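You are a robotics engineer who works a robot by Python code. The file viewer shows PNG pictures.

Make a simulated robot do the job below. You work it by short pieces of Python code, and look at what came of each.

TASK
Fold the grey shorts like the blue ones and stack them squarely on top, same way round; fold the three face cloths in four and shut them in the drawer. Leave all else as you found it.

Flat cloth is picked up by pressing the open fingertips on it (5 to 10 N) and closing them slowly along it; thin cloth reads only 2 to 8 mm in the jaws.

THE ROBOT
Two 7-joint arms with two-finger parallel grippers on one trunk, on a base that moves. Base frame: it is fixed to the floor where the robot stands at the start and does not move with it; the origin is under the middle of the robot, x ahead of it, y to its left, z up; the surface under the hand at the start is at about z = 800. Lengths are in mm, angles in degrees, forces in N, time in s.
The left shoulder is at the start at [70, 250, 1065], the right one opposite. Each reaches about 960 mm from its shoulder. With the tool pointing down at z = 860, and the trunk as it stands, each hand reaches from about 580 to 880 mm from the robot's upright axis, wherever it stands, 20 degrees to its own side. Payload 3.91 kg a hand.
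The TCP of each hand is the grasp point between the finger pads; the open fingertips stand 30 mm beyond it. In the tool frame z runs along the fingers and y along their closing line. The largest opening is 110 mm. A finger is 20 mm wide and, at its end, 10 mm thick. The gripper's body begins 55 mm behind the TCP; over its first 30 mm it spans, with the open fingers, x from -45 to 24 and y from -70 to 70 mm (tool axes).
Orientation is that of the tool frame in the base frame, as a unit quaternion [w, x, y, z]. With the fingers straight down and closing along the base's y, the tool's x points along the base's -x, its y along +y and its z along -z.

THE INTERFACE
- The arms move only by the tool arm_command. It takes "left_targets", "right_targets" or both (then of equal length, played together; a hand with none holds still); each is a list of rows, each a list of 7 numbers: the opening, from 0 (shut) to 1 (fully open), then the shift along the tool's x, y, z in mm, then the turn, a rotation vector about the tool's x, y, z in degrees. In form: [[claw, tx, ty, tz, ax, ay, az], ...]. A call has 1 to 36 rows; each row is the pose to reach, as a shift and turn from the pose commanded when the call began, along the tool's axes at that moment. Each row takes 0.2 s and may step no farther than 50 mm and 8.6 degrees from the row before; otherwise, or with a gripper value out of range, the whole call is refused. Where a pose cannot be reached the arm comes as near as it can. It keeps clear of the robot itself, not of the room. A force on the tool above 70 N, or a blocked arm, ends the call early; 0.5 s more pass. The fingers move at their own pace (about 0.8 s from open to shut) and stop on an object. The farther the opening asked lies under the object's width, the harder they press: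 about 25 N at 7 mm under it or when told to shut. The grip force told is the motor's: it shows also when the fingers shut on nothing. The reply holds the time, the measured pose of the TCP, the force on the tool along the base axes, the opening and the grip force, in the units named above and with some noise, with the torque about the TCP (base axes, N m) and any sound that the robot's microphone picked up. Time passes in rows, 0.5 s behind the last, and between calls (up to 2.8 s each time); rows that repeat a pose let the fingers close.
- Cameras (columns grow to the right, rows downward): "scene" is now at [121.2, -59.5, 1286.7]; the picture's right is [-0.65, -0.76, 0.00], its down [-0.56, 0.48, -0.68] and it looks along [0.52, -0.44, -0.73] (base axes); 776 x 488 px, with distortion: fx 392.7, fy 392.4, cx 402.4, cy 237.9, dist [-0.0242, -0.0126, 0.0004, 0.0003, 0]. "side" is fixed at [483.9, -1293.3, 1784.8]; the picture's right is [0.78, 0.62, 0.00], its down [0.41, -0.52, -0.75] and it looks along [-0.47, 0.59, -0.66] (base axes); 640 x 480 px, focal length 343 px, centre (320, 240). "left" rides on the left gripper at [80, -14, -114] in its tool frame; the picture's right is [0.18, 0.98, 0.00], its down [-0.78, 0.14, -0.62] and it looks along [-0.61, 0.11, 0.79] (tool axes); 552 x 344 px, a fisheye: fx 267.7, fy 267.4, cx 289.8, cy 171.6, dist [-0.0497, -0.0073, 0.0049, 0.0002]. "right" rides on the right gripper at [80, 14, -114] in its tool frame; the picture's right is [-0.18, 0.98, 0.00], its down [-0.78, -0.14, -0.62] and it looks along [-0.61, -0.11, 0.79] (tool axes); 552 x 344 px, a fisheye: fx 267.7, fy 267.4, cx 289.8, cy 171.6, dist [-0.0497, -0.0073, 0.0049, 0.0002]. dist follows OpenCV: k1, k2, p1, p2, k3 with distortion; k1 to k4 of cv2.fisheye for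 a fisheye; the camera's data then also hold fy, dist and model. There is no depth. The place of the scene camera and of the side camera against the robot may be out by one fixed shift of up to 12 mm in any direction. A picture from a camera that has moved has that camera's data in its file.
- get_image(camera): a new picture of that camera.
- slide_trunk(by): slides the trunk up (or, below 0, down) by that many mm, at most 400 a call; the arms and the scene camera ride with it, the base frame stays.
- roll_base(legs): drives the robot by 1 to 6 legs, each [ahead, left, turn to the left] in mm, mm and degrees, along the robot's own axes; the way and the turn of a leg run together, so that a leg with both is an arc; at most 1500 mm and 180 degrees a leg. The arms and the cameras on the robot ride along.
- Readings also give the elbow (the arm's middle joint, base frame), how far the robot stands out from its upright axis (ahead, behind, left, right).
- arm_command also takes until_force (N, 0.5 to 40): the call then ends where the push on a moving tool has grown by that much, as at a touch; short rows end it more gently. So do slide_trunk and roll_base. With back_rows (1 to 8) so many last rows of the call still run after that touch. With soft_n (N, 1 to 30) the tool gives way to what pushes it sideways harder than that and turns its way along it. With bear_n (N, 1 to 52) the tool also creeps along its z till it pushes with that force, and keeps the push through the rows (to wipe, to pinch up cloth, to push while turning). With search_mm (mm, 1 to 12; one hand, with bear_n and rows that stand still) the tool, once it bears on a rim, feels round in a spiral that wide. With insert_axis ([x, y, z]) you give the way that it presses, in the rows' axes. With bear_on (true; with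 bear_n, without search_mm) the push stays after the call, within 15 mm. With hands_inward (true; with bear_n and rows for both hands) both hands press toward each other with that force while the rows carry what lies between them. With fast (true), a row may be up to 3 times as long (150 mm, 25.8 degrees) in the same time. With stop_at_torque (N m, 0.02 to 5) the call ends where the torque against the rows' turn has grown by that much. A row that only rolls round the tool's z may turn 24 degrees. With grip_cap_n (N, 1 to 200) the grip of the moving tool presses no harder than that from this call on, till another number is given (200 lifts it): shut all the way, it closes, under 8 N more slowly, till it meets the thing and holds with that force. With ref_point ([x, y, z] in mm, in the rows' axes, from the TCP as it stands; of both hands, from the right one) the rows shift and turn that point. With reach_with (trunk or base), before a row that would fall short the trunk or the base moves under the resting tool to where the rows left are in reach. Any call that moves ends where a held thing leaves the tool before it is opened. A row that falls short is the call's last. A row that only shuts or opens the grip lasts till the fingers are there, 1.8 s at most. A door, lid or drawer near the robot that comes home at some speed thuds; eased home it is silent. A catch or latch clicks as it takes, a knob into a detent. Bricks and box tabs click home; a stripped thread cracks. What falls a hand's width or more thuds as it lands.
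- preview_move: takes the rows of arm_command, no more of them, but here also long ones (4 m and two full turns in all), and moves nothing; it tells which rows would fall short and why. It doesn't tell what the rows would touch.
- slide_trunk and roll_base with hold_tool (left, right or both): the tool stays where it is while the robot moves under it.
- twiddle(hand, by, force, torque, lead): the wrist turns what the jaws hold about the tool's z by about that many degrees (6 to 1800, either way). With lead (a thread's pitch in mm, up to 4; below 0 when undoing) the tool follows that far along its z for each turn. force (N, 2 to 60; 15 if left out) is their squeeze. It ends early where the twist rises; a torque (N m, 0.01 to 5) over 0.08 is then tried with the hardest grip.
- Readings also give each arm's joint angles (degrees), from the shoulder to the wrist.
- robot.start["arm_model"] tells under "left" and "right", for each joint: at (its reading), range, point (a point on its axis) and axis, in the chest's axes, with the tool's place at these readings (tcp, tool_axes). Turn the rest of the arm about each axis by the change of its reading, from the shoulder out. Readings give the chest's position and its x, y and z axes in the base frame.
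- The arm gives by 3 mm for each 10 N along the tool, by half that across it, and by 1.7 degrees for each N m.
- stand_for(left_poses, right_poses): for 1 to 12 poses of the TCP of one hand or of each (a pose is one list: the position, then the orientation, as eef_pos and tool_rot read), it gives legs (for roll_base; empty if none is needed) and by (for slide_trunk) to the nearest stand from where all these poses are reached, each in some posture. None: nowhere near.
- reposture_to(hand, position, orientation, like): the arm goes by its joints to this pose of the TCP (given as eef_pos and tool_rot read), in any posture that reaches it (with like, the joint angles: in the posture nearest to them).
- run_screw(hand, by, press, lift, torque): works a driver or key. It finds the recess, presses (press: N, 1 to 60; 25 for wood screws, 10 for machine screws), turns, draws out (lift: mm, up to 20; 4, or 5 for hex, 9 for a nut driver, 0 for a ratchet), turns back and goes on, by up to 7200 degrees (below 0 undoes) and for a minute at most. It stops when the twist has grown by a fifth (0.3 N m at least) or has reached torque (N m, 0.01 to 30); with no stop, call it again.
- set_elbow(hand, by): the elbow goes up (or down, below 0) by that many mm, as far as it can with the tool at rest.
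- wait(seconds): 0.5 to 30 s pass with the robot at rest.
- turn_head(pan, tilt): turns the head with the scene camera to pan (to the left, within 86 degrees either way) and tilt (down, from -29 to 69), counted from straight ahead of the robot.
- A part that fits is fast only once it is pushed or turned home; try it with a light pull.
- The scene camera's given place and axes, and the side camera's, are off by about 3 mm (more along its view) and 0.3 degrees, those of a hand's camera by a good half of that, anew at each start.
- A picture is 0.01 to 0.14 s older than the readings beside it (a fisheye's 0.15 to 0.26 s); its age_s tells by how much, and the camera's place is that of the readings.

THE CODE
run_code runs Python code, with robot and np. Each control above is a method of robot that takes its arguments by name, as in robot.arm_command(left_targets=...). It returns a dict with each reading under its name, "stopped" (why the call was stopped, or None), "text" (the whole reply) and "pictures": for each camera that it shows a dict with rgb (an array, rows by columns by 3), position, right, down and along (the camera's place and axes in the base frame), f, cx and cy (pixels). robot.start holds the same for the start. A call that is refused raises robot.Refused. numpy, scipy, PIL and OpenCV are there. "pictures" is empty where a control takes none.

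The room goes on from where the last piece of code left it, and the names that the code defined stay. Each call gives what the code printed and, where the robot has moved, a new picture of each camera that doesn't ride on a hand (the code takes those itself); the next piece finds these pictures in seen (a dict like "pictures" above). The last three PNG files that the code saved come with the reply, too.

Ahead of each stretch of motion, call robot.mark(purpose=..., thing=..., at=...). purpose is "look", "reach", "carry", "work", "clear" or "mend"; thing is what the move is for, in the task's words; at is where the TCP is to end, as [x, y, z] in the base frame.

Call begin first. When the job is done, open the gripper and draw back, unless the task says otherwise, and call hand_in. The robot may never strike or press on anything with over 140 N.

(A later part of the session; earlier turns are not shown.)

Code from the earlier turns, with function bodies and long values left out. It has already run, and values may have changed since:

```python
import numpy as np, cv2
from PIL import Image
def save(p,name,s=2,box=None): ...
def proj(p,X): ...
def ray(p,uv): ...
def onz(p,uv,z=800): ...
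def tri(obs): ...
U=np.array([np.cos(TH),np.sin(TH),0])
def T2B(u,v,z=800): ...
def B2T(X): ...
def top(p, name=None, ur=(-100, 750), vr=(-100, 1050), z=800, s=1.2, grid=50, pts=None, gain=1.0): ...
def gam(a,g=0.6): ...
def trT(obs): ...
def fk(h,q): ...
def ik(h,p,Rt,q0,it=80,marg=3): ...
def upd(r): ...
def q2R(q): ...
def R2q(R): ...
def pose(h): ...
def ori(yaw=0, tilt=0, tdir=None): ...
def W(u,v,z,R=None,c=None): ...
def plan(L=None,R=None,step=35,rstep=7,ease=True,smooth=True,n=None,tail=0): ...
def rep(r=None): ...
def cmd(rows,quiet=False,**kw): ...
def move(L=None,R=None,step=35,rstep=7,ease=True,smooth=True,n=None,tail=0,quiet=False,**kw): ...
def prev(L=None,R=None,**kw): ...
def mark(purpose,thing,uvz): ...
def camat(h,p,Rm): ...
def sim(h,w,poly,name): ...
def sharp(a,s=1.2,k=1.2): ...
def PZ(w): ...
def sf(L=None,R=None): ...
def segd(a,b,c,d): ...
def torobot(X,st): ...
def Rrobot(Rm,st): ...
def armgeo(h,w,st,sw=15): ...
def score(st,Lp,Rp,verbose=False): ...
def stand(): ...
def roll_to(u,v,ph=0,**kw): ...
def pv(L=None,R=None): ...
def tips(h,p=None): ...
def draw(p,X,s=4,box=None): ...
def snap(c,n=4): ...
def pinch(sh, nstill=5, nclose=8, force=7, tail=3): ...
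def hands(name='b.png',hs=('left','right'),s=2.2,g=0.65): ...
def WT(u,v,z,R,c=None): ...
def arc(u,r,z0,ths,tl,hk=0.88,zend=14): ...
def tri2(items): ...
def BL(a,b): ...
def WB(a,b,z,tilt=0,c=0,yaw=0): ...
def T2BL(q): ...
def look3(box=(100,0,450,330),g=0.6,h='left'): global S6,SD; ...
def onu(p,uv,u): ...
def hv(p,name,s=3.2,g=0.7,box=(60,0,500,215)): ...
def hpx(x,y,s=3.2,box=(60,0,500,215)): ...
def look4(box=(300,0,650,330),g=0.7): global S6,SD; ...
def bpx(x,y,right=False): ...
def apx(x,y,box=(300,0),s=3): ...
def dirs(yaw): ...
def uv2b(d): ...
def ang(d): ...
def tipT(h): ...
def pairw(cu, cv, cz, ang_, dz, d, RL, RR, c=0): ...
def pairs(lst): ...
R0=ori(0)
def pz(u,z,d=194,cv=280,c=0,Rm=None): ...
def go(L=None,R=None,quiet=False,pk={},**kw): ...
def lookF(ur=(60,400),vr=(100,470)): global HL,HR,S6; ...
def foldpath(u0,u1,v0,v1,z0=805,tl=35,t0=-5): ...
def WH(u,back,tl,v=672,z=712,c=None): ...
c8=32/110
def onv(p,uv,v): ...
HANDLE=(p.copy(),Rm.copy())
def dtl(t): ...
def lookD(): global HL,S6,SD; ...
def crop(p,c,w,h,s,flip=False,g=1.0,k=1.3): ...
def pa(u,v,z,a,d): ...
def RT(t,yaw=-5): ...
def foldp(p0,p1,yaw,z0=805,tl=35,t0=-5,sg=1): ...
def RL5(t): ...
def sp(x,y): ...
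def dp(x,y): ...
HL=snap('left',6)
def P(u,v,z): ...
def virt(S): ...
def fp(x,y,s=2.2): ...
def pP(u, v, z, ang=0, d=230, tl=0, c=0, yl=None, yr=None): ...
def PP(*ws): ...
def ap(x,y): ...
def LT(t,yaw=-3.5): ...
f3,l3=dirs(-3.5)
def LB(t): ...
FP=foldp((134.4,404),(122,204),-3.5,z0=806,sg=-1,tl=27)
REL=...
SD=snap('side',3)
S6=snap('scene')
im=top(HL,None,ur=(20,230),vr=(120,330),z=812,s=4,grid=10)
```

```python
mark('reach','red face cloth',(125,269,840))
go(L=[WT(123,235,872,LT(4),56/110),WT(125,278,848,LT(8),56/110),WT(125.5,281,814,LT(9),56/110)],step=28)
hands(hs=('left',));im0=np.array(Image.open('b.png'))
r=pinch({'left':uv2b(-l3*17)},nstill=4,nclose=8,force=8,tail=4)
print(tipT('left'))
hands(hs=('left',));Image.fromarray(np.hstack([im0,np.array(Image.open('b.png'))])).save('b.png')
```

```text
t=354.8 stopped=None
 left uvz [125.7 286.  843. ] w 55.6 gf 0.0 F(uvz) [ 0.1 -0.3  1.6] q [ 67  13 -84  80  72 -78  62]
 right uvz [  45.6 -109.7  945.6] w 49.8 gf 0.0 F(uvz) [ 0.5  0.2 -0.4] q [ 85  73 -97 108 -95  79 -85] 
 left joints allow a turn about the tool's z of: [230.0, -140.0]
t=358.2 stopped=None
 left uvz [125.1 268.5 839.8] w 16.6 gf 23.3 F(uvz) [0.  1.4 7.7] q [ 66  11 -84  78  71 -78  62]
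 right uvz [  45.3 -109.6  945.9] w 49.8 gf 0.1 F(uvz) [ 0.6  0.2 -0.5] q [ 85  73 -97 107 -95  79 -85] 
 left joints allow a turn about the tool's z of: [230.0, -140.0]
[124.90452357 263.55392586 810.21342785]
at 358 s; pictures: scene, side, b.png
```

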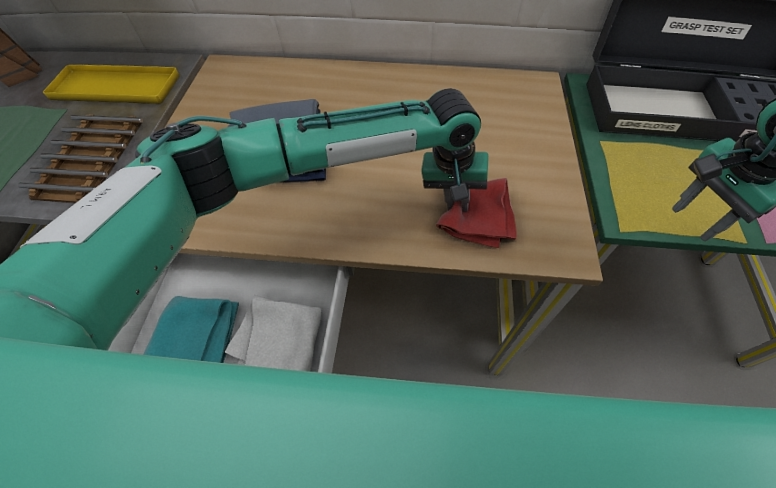

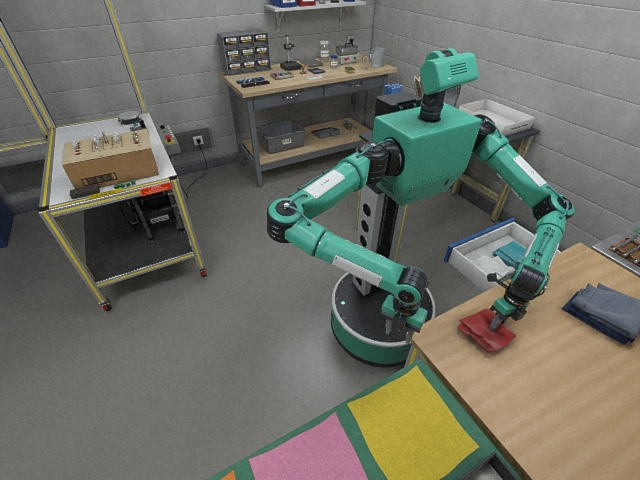

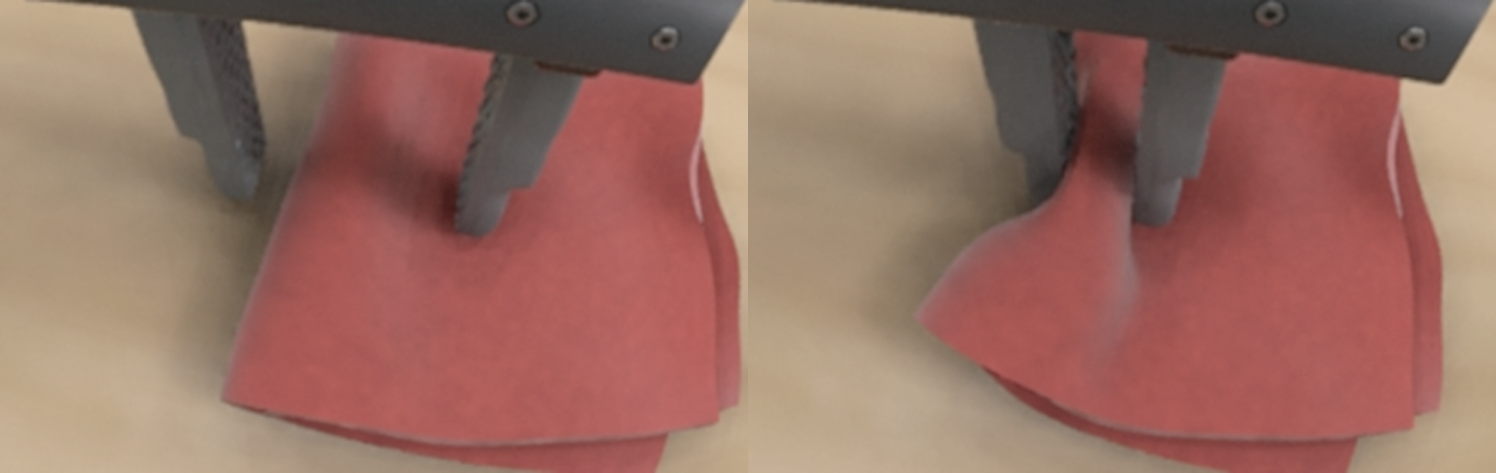

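```python
mark('carry','red face cloth',(-135,808,752))
go(L=[WT(124,252,848,LT(7),0),WT(120,240,905,LT(4,-2),0),WT(85,330,950,dtl(2),0),WT(-40,540,950,dtl(4),0),WT(-130,665,900,dtl(10),0)],step=34)
lookD()
```

```text
t=362.7 stopped=None
 left uvz [-131.4  669.   930.1] w 16.4 gf 22.3 F(uvz) [ 0.1 -0.8  0.8] q [ 57  87 -77 138  80 -70  51]
 right uvz [  45.8 -108.9  945.7] w 49.8 gf 0.0 F(uvz) [ 0.6  0.1 -0.5] q [ 85  73 -97 107 -95  79 -85] 
 left joints allow a turn about the tool's z of: [220.0, -120.0]
at 363 s; pictures: scene, side, a.png, c.png, b.png
```

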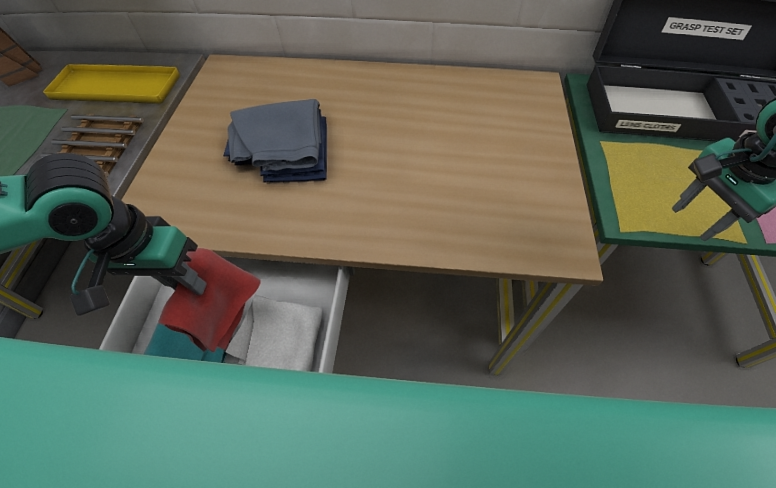

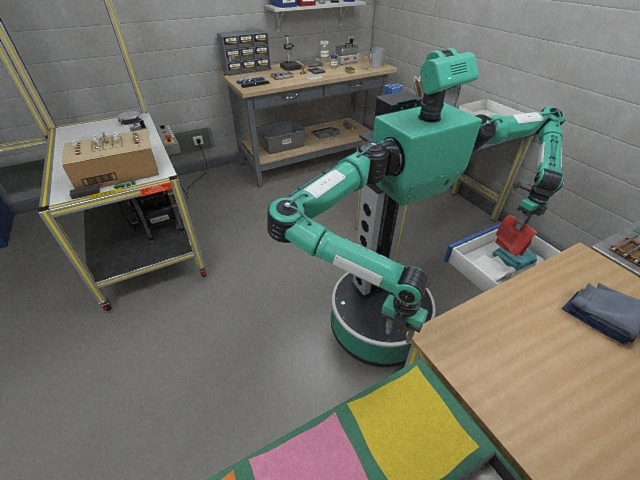

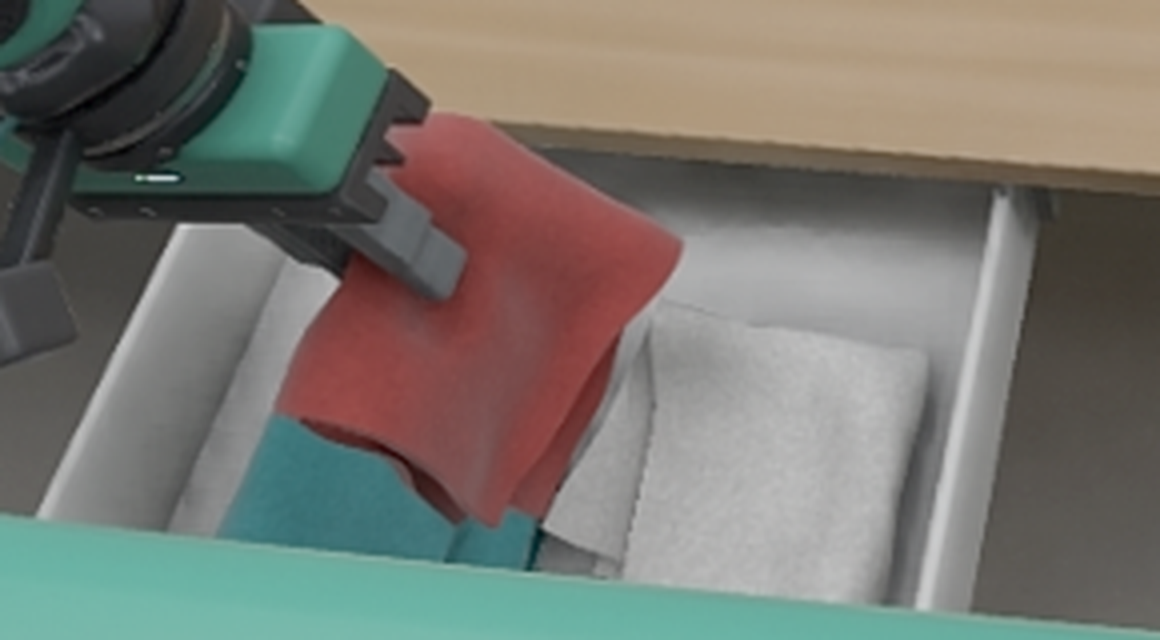

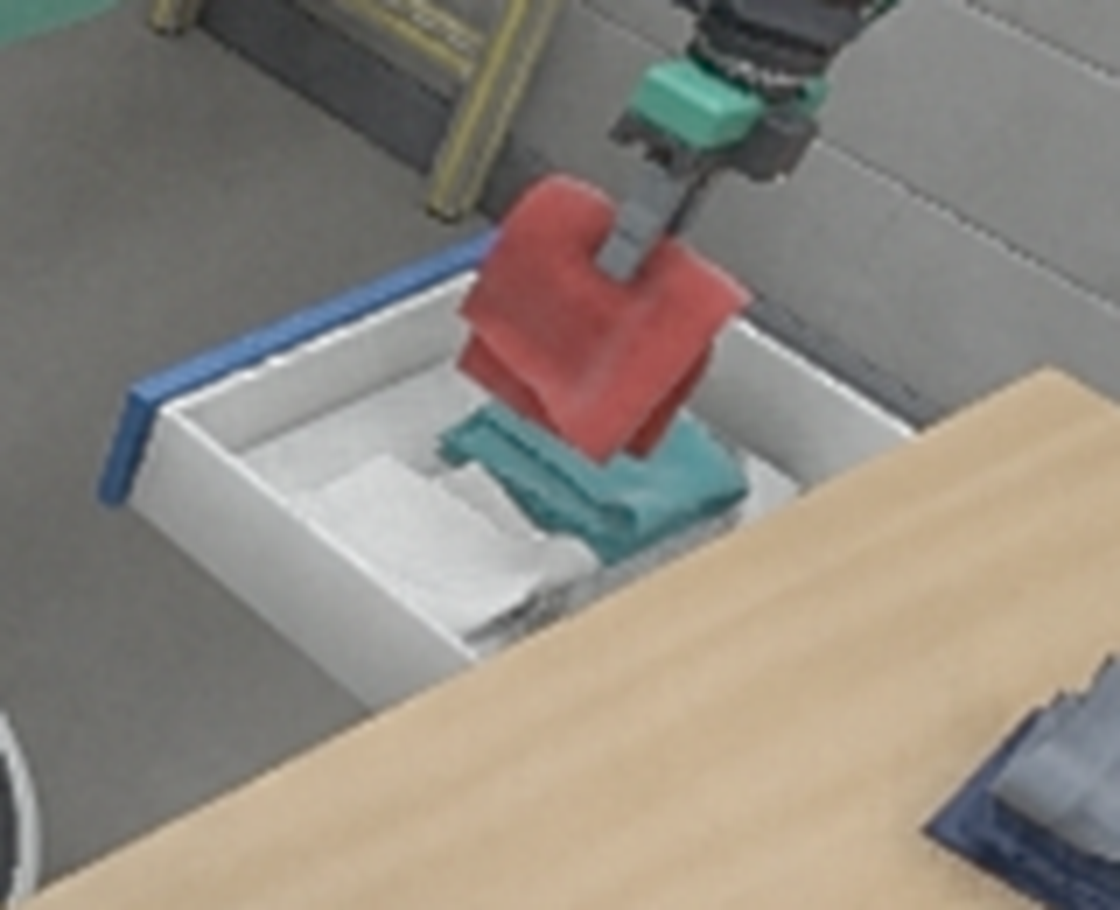

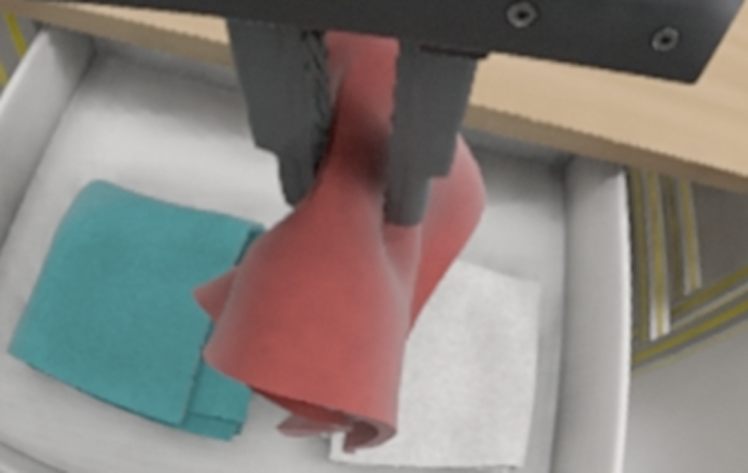

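```python
print('lower far',trT([(SD,dp(641,456)),(HL,bpx(195,292))]))
print('upper far',trT([(SD,dp(603,463)),(S6,sp(683,245))]))
print('upper near',trT([(SD,dp(460,315)),(S6,sp(497,526))]))
print('lower near',trT([(SD,dp(458,366)),(HL,bpx(278,430))]),trT([(SD,dp(458,366)),(HL,bpx(346,451))]))
print('fold near',trT([(S6,sp(277,410)),(HL,bpx(204,355))]))
```

```text
lower far (array([-115.9,  732.1,  729. ]), array([16.5, 16.5]))
upper far (array([-68.5, 607. , 815.5]), array([5.6, 5.6]))
upper near (array([-198.9,  642.5,  818.5]), array([3.2, 3.2]))
lower near (array([-195.6,  662.9,  771.7]), array([1., 1.])) (array([-192.1,  637.5,  789.8]), array([9.5, 9.5]))
fold near (array([-190.1,  688.6,  903.9]), array([0.3, 0.3]))
at 363 s; pictures: none, as the robot has not moved
```

```python
for z in (770,790,810,830,860,890):
    print(z,np.round(B2T(onz(HL,np.array([bpx(195,292)]),z))[0,:2]),'side lowfar',np.round(B2T(onz(SD,np.array([dp(641,456)]),z))[0,:2]),'side foldfar',np.round(B2T(onz(SD,np.array([dp(750,298)]),z))[0,:2]),'hand lownear',np.round(B2T(onz(HL,np.array([bpx(278,430)]),z))[0,:2]),'side lownear',np.round(B2T(onz(SD,np.array([dp(458,366)]),z))[0,:2]))
HL=snap('left',6);hv(HL,'a.png',s=4,g=0.6,box=(140,0,440,200))
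```

```text
770 [-141.  716.] side lowfar [-84. 696.] side foldfar [-151.  891.] hand lownear [-196.  662.] side lownear [-196.  665.]
790 [-146.  713.] side lowfar [-74. 671.] side foldfar [-139.  862.] hand lownear [-197.  663.] side lownear [-183.  641.]
810 [-151.  710.] side lowfar [-63. 646.] side foldfar [-128.  833.] hand lownear [-198.  664.] side lownear [-171.  617.]
830 [-156.  706.] side lowfar [-53. 621.] side foldfar [-116.  804.] hand lownear [-200.  665.] side lownear [-158.  592.]
860 [-164.  702.] side lowfar [-37. 583.] side foldfar [-98. 761.] hand lownear [-201.  666.] side lownear [-139.  556.]
890 [-171.  697.] side lowfar [-22. 546.] side foldfar [-81. 718.] hand lownear [-203.  667.] side lownear [-120.  519.]
at 363 s; pictures: a.png
```

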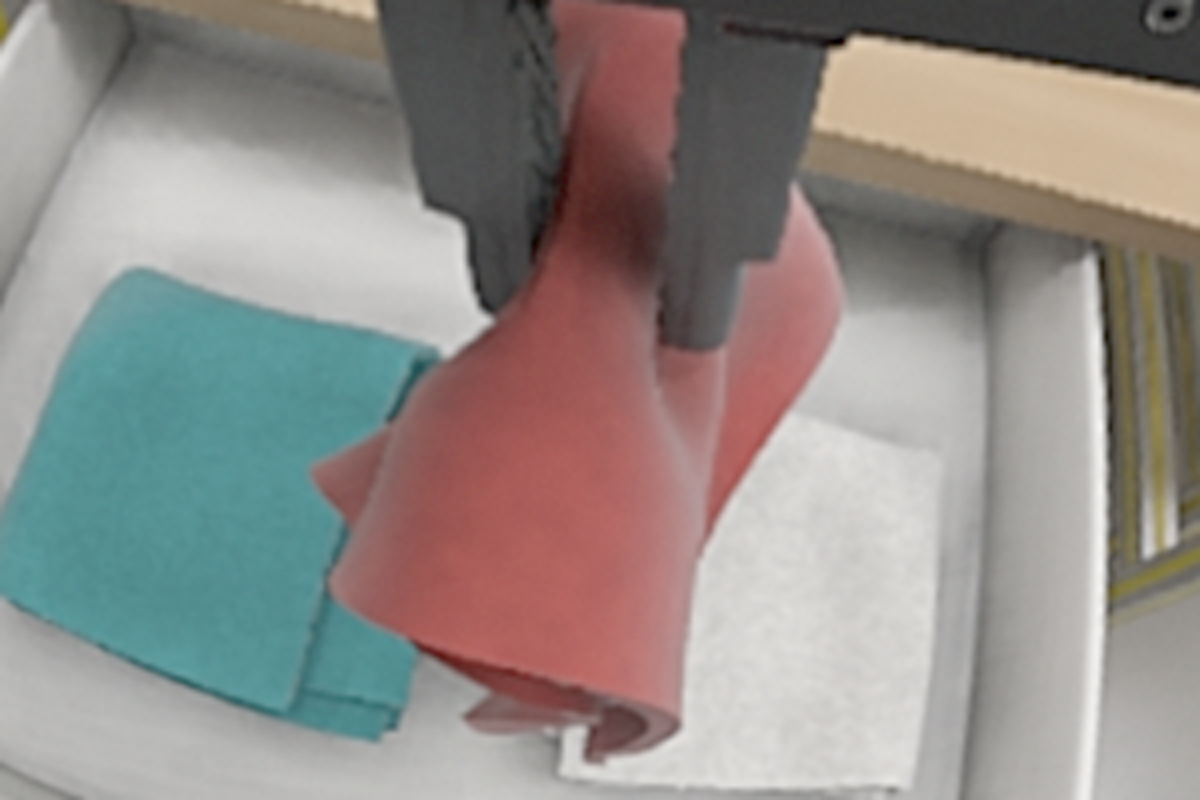

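```python
mark('carry','red face cloth',(-135,810,752))
go(L=[WT(-134,600,862,dtl(18),0),WT(-135,585,835,dtl(22),0),WT(-135,605,810,dtl(24),0),WT(-135,645,786,dtl(24),0),WT(-135,702,772,dtl(24),0),WT(-135,755,756,dtl(22),0),WT(-135,785,739,dtl(18),0),WT(-135,802,725,dtl(15),0)],step=22)
print(tipT('left'));lookD();hv(HL,'b.png',s=3,g=0.7)
```

```text
t=367.8 stopped=None
 left uvz [-135.7  808.8  752.6] w 16.2 gf 22.5 F(uvz) [ 0.1 -0.9  1.9] q [ 41  88 -88 109  90 -42  15]
 right uvz [  45.5 -108.5  946. ] w 49.8 gf 0.0 F(uvz) [ 0.5  0.1 -0.5] q [ 85  73 -97 107 -95  79 -85] 
 left joints allow a turn about the tool's z of: [180.0, -150.0]
[-135.78090841  800.72140283  723.69512575]
at 368 s; pictures: scene, side, a.png, c.png, b.png
```

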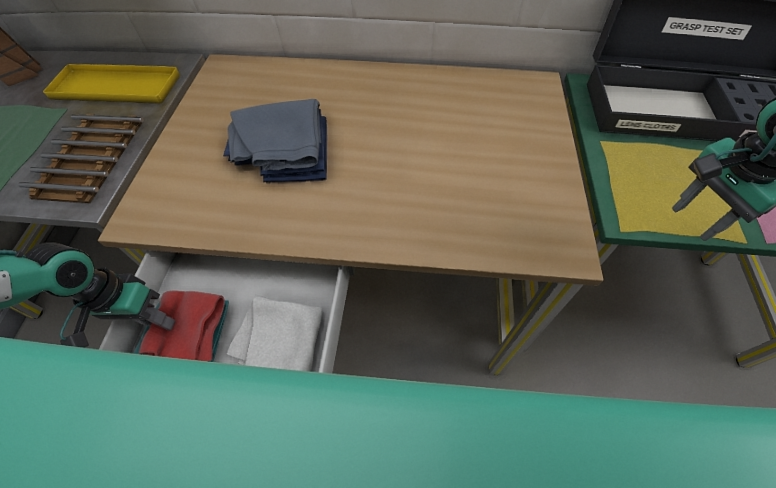

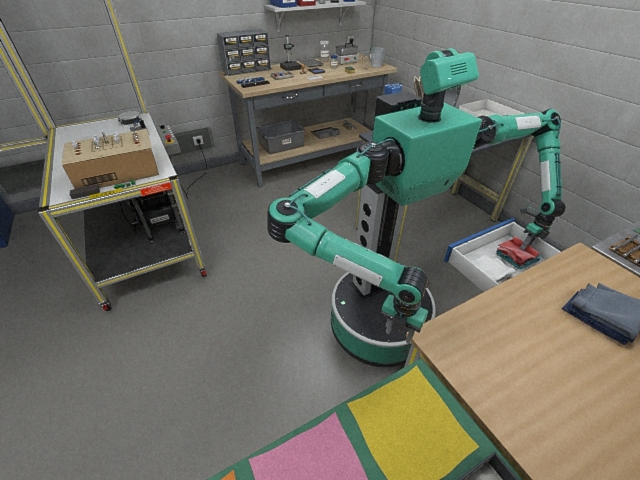

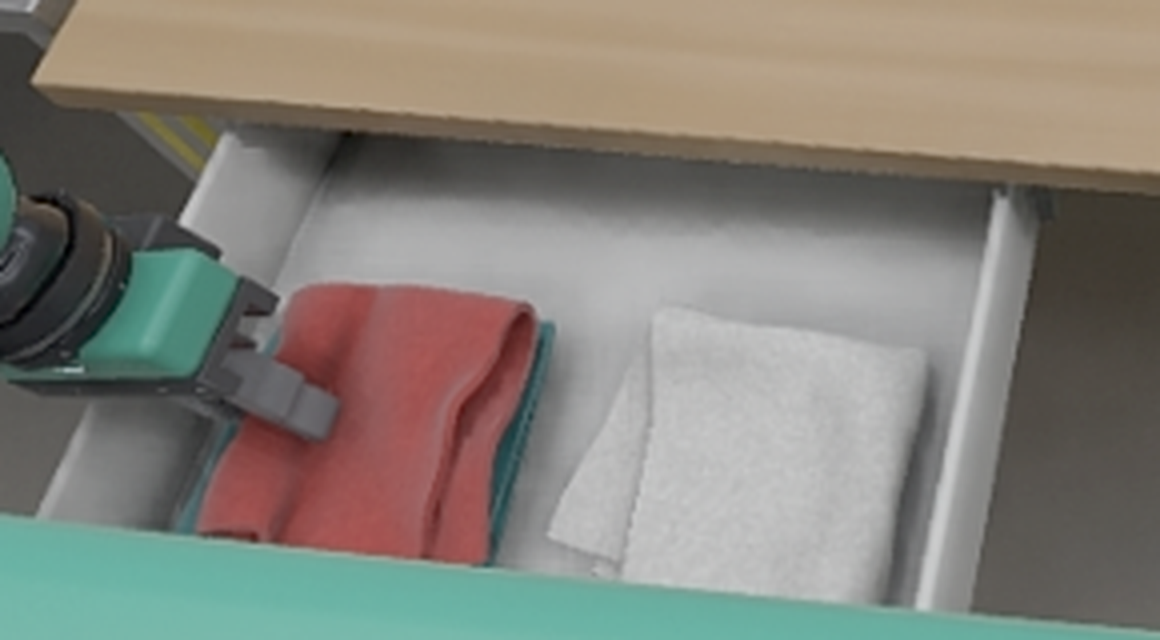

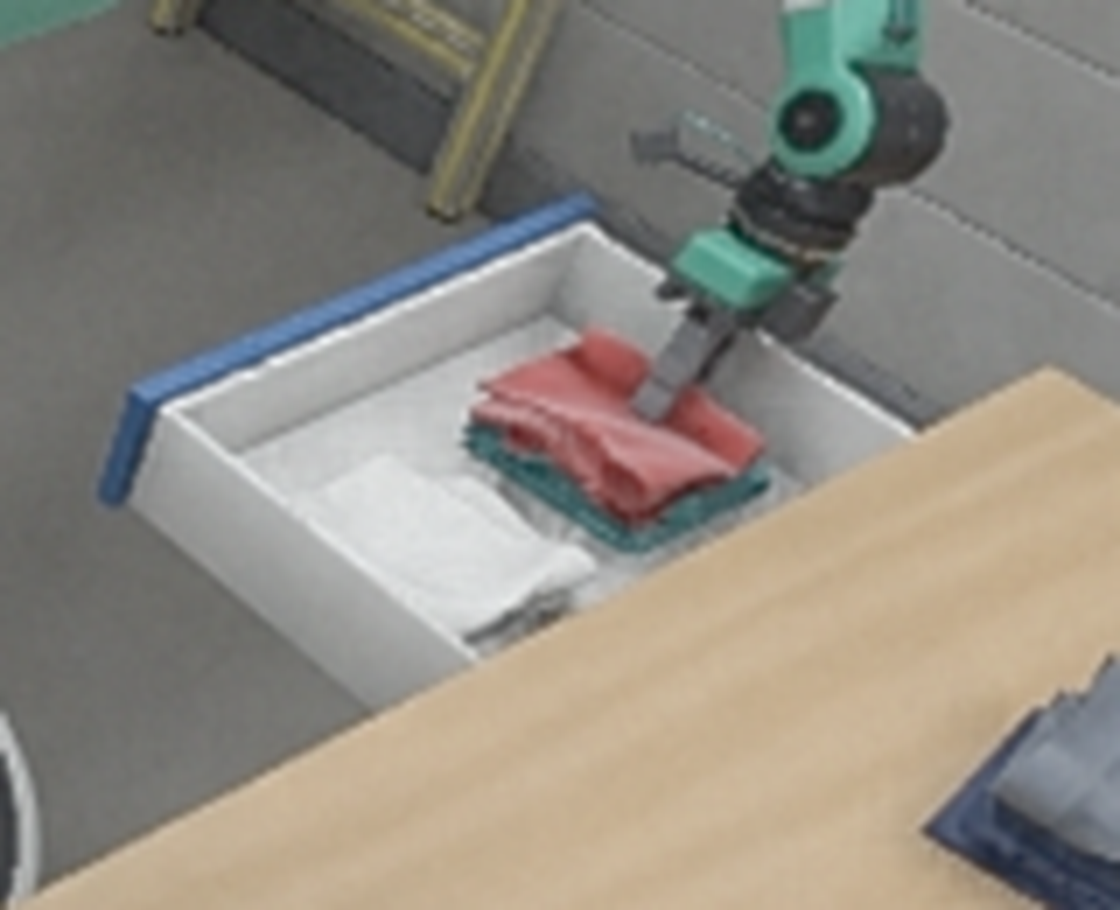

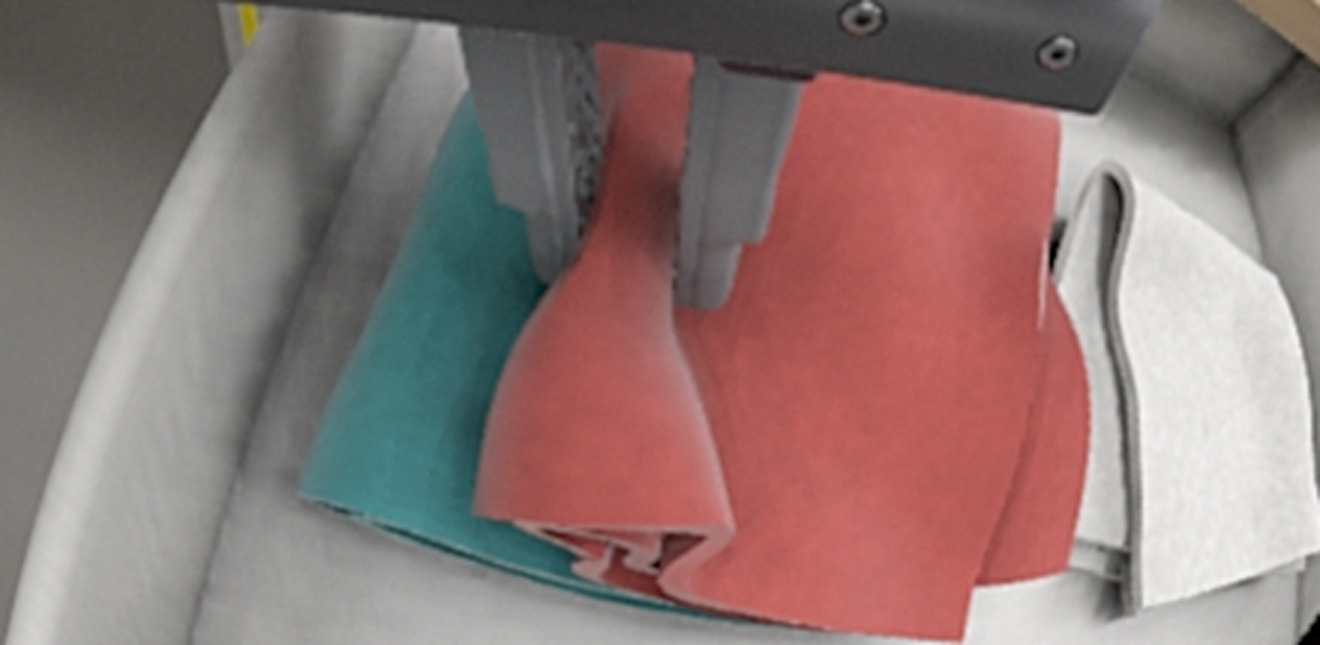

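```python
mark('clear','red face cloth',(-135,790,845))
go(L=[WT(-135,808,724,dtl(10),30/110),WT(-135,815,725,dtl(4),44/110),WT(-135,818,752,dtl(1),44/110),WT(-140,790,815,R0,44/110)],step=20)
print(tipT('left'));lookD();HL=snap('left',6);hv(HL,'b.png',s=3,g=0.7)
```

```text
t=369.8 stopped=None
 left uvz [-139.8  789.2  844.8] w 44.1 gf 0.1 F(uvz) [-0.1 -0.5  0.8] q [ 46  93 -81 126  69 -61  39]
 right uvz [  45.5 -108.7  946. ] w 49.8 gf 0.1 F(uvz) [ 0.3  0.2 -0.5] q [ 85  73 -97 107 -95  79 -85] 
 left joints allow a turn about the tool's z of: [210.0, -130.0]
[-139.76262585  789.25232588  814.80006   ]
at 370 s; pictures: scene, side, a.png, c.png, b.png
```

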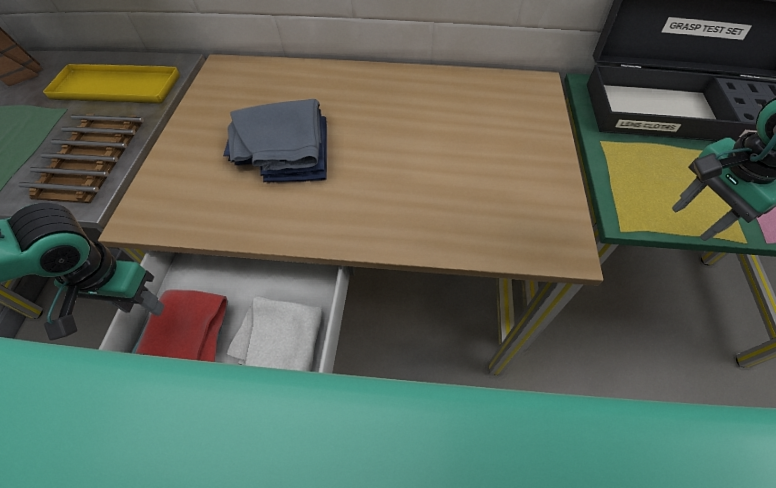

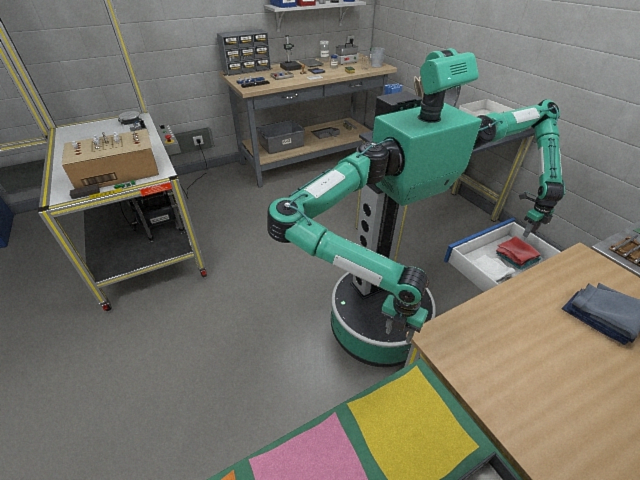

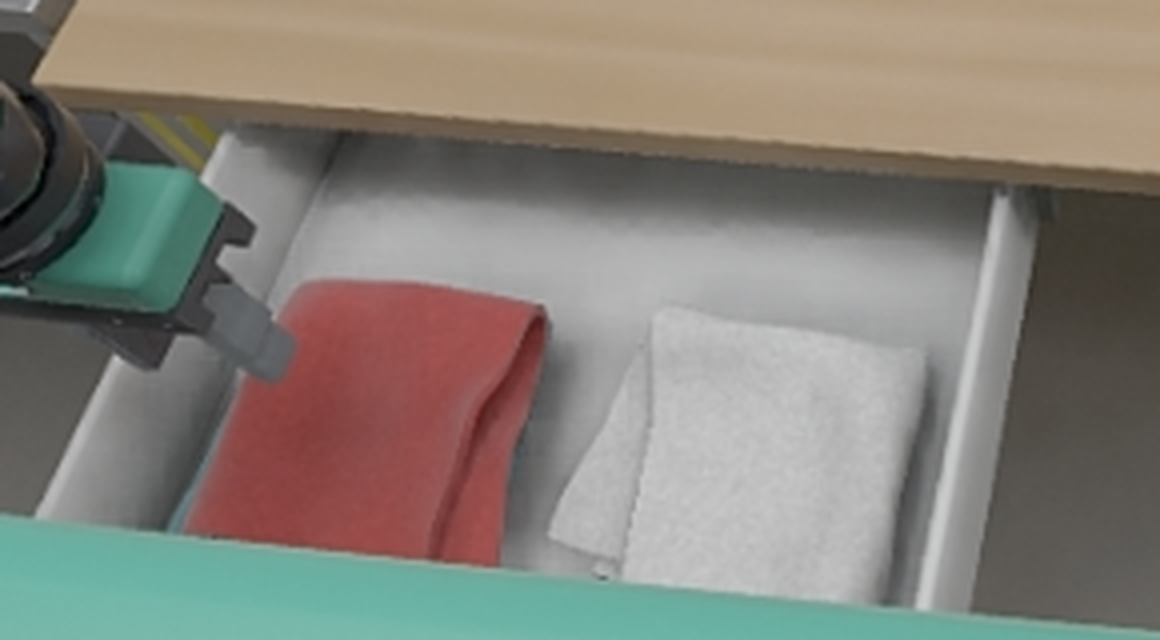

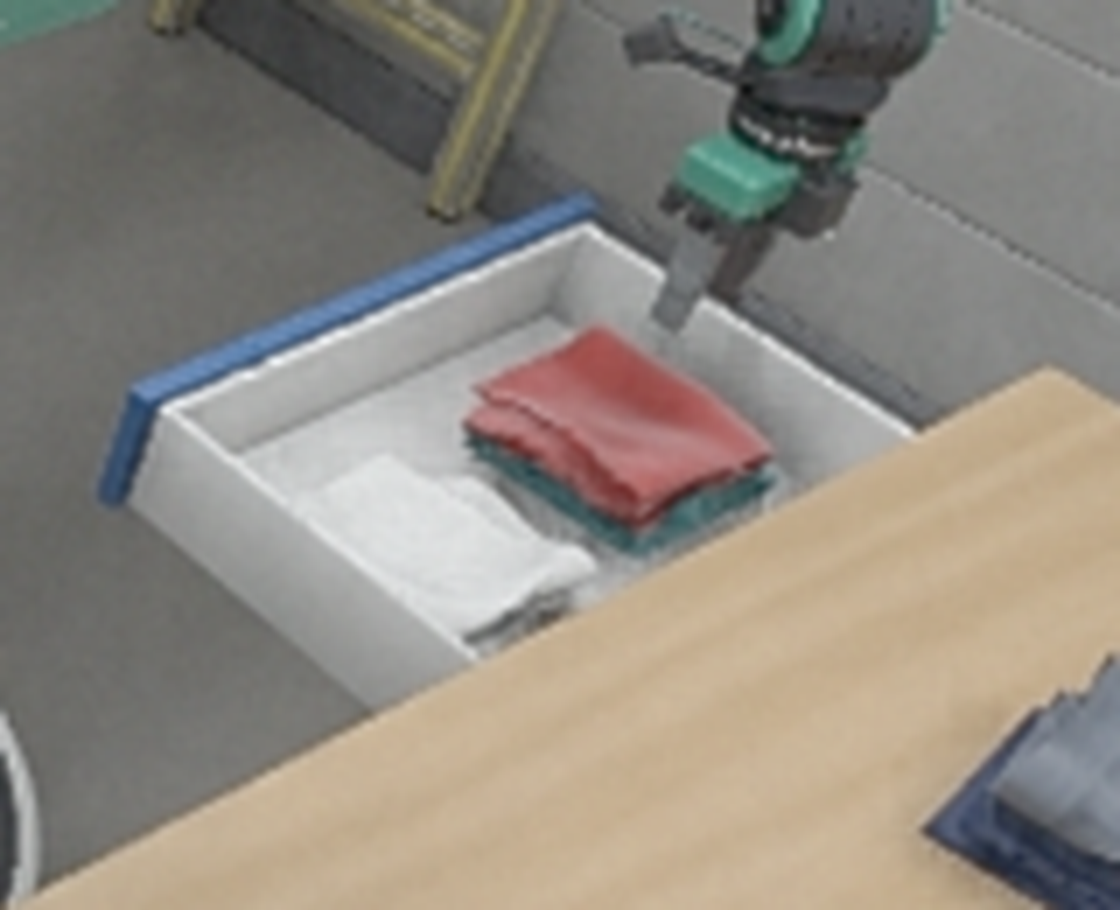

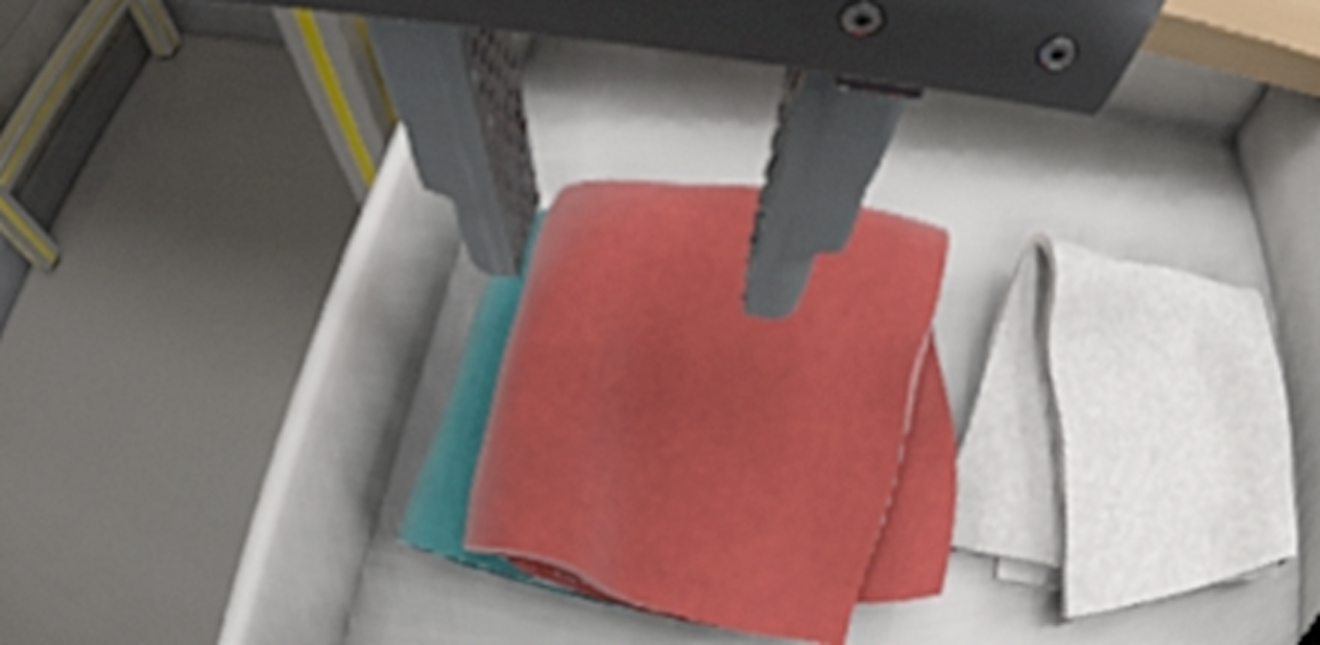

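```python
SD=snap('side',16);S6=snap('scene',12);HL=snap('left',10)
save(gam(sharp(SD['rgb'],0.9,1.2),0.7),'c.png',18,(488,228,548,275))
save(gam(sharp(S6['rgb'],0.9,1.0),0.7),'a.png',11,(160,280,260,370))
h3=lambda x,y:hpx(x,y,3)
print('L4 near',trT([(HL,h3(846,643)),(SD,dp(474,389))]))
print('L3 near',trT([(HL,h3(941,594)),(SD,dp(466,420))]))
print('fold near',trT([(HL,h3(466,548)),(SD,dp(597,325))]))
print('far right',trT([(HL,h3(947,232)),(S6,sp(544,305))]))
print('white L3',trT([(HL,h3(950,547)),(S6,sp(548,536))]))
print('white far',trT([(HL,h3(1043,236)),(S6,sp(662,306))]))
im=top(HL,None,ur=(-260,0),vr=(470,880),z=712,s=2.6,grid=20,gain=1.0)
Image.fromarray(gam(sharp(im,3,1.0),1.0)).save('t1.png')
```

```text
L4 near (array([-208. ,  713.1,  722.3]), array([3.3, 3.3]))
L3 near (array([-190.7,  684.8,  721.1]), array([3.9, 3.9]))
fold near (array([-200.8,  822. ,  737.2]), array([0.1, 0.1]))
far right (array([-76.3, 692.6, 741.1]), array([0.2, 0.2]))
white L3 (array([-174.5,  673.8,  701. ]), array([0.7, 0.7]))
white far (array([-62.2, 644.8, 722.4]), array([1.4, 1.4]))
at 370 s; pictures: c.png, a.png, t1.png
```

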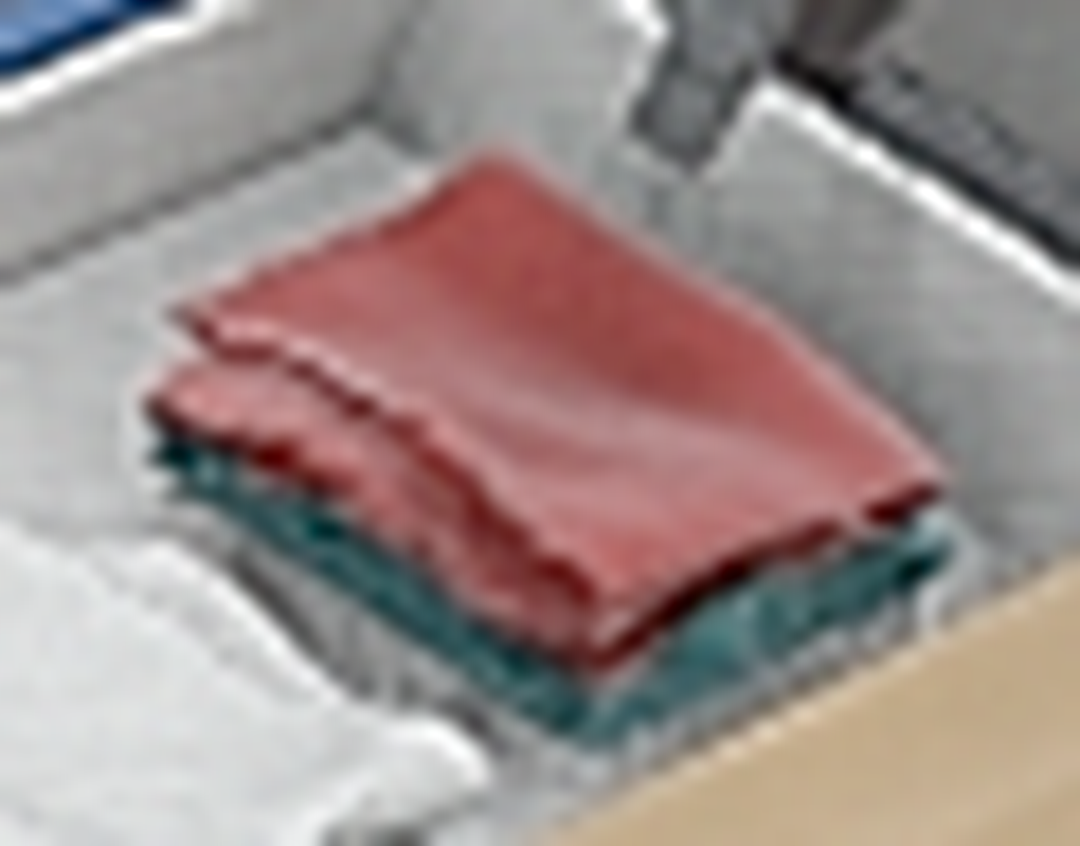

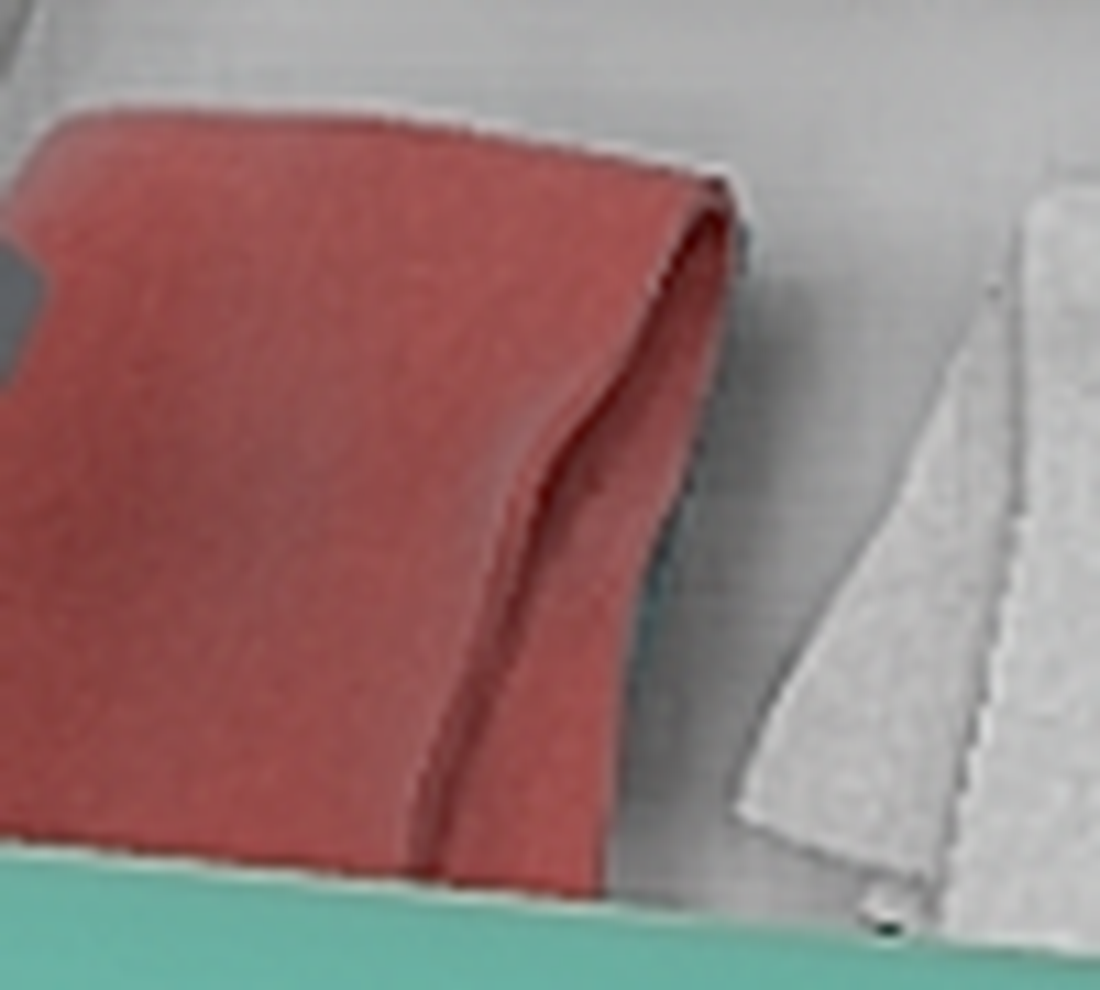

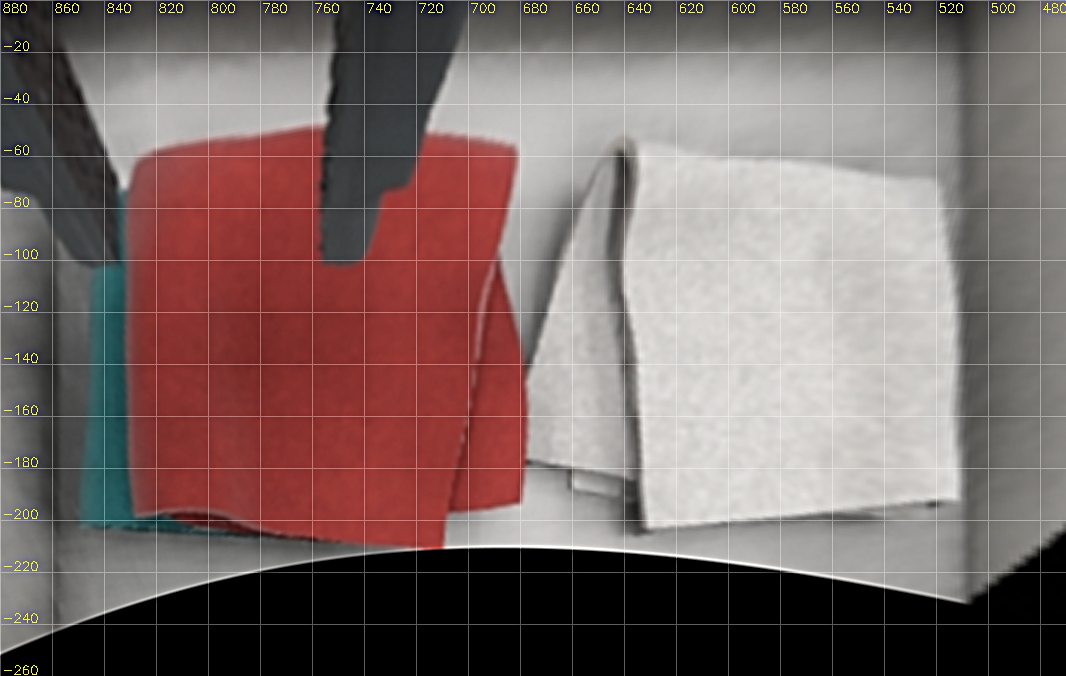

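```python
Hp,HRm=HANDLE;print(B2T(Hp))
pre=(Hp-42*HRm[:,2],HRm,c8);print(B2T(pre[0]))
path=[W(-200,805,868,ori(-35,12,0),40/110),W(-270,808,858,ori(-68,28,0),36/110),W(-355,780,812,ori(-85,42,0),c8),pre]
pv(L=path+[(Hp,HRm,c8),(Hp+140*U,HRm,0),(Hp+280*U,HRm,0)])
```

```text
[-329.75334297  675.95740458  720.7       ]
[-359.70638885  676.0755094   750.14148593]
every row is in reach
at 370 s; pictures: scene, side
```

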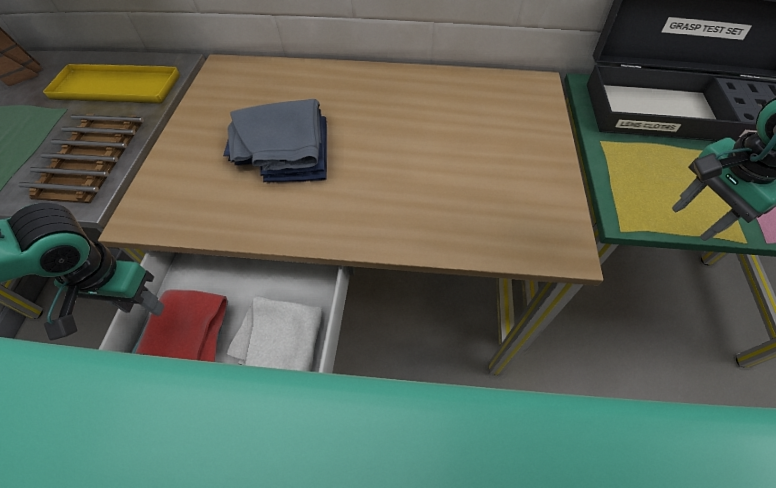

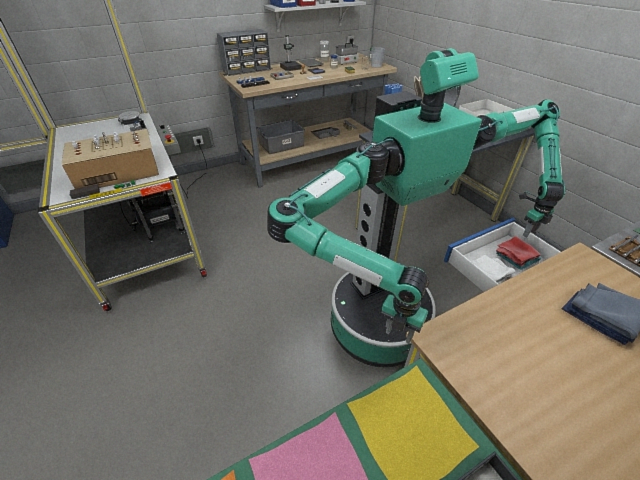

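```python
mark('reach','drawer handle',(-330,676,721))
go(L=path[:2],step=35)
HL=snap('left',10);save(gam(sharp(HL['rgb'],1.0,0.6),0.7)[::-1,::-1],'b.png',2.6)
```

```text
t=372.9 stopped=None
 left uvz [-270.5  808.4  857.7] w 36.5 gf 0.0 F(uvz) [0.1 0.1 0.4] q [  54  119 -119  139    1  -24    8]
 right uvz [  45.5 -108.8  945.9] w 49.8 gf 0.0 F(uvz) [ 0.6  0.3 -0.3] q [ 85  73 -97 107 -95  79 -85] 
 left joints allow a turn about the tool's z of: [270.0, -230.0]
at 373 s; pictures: scene, side, b.png
```

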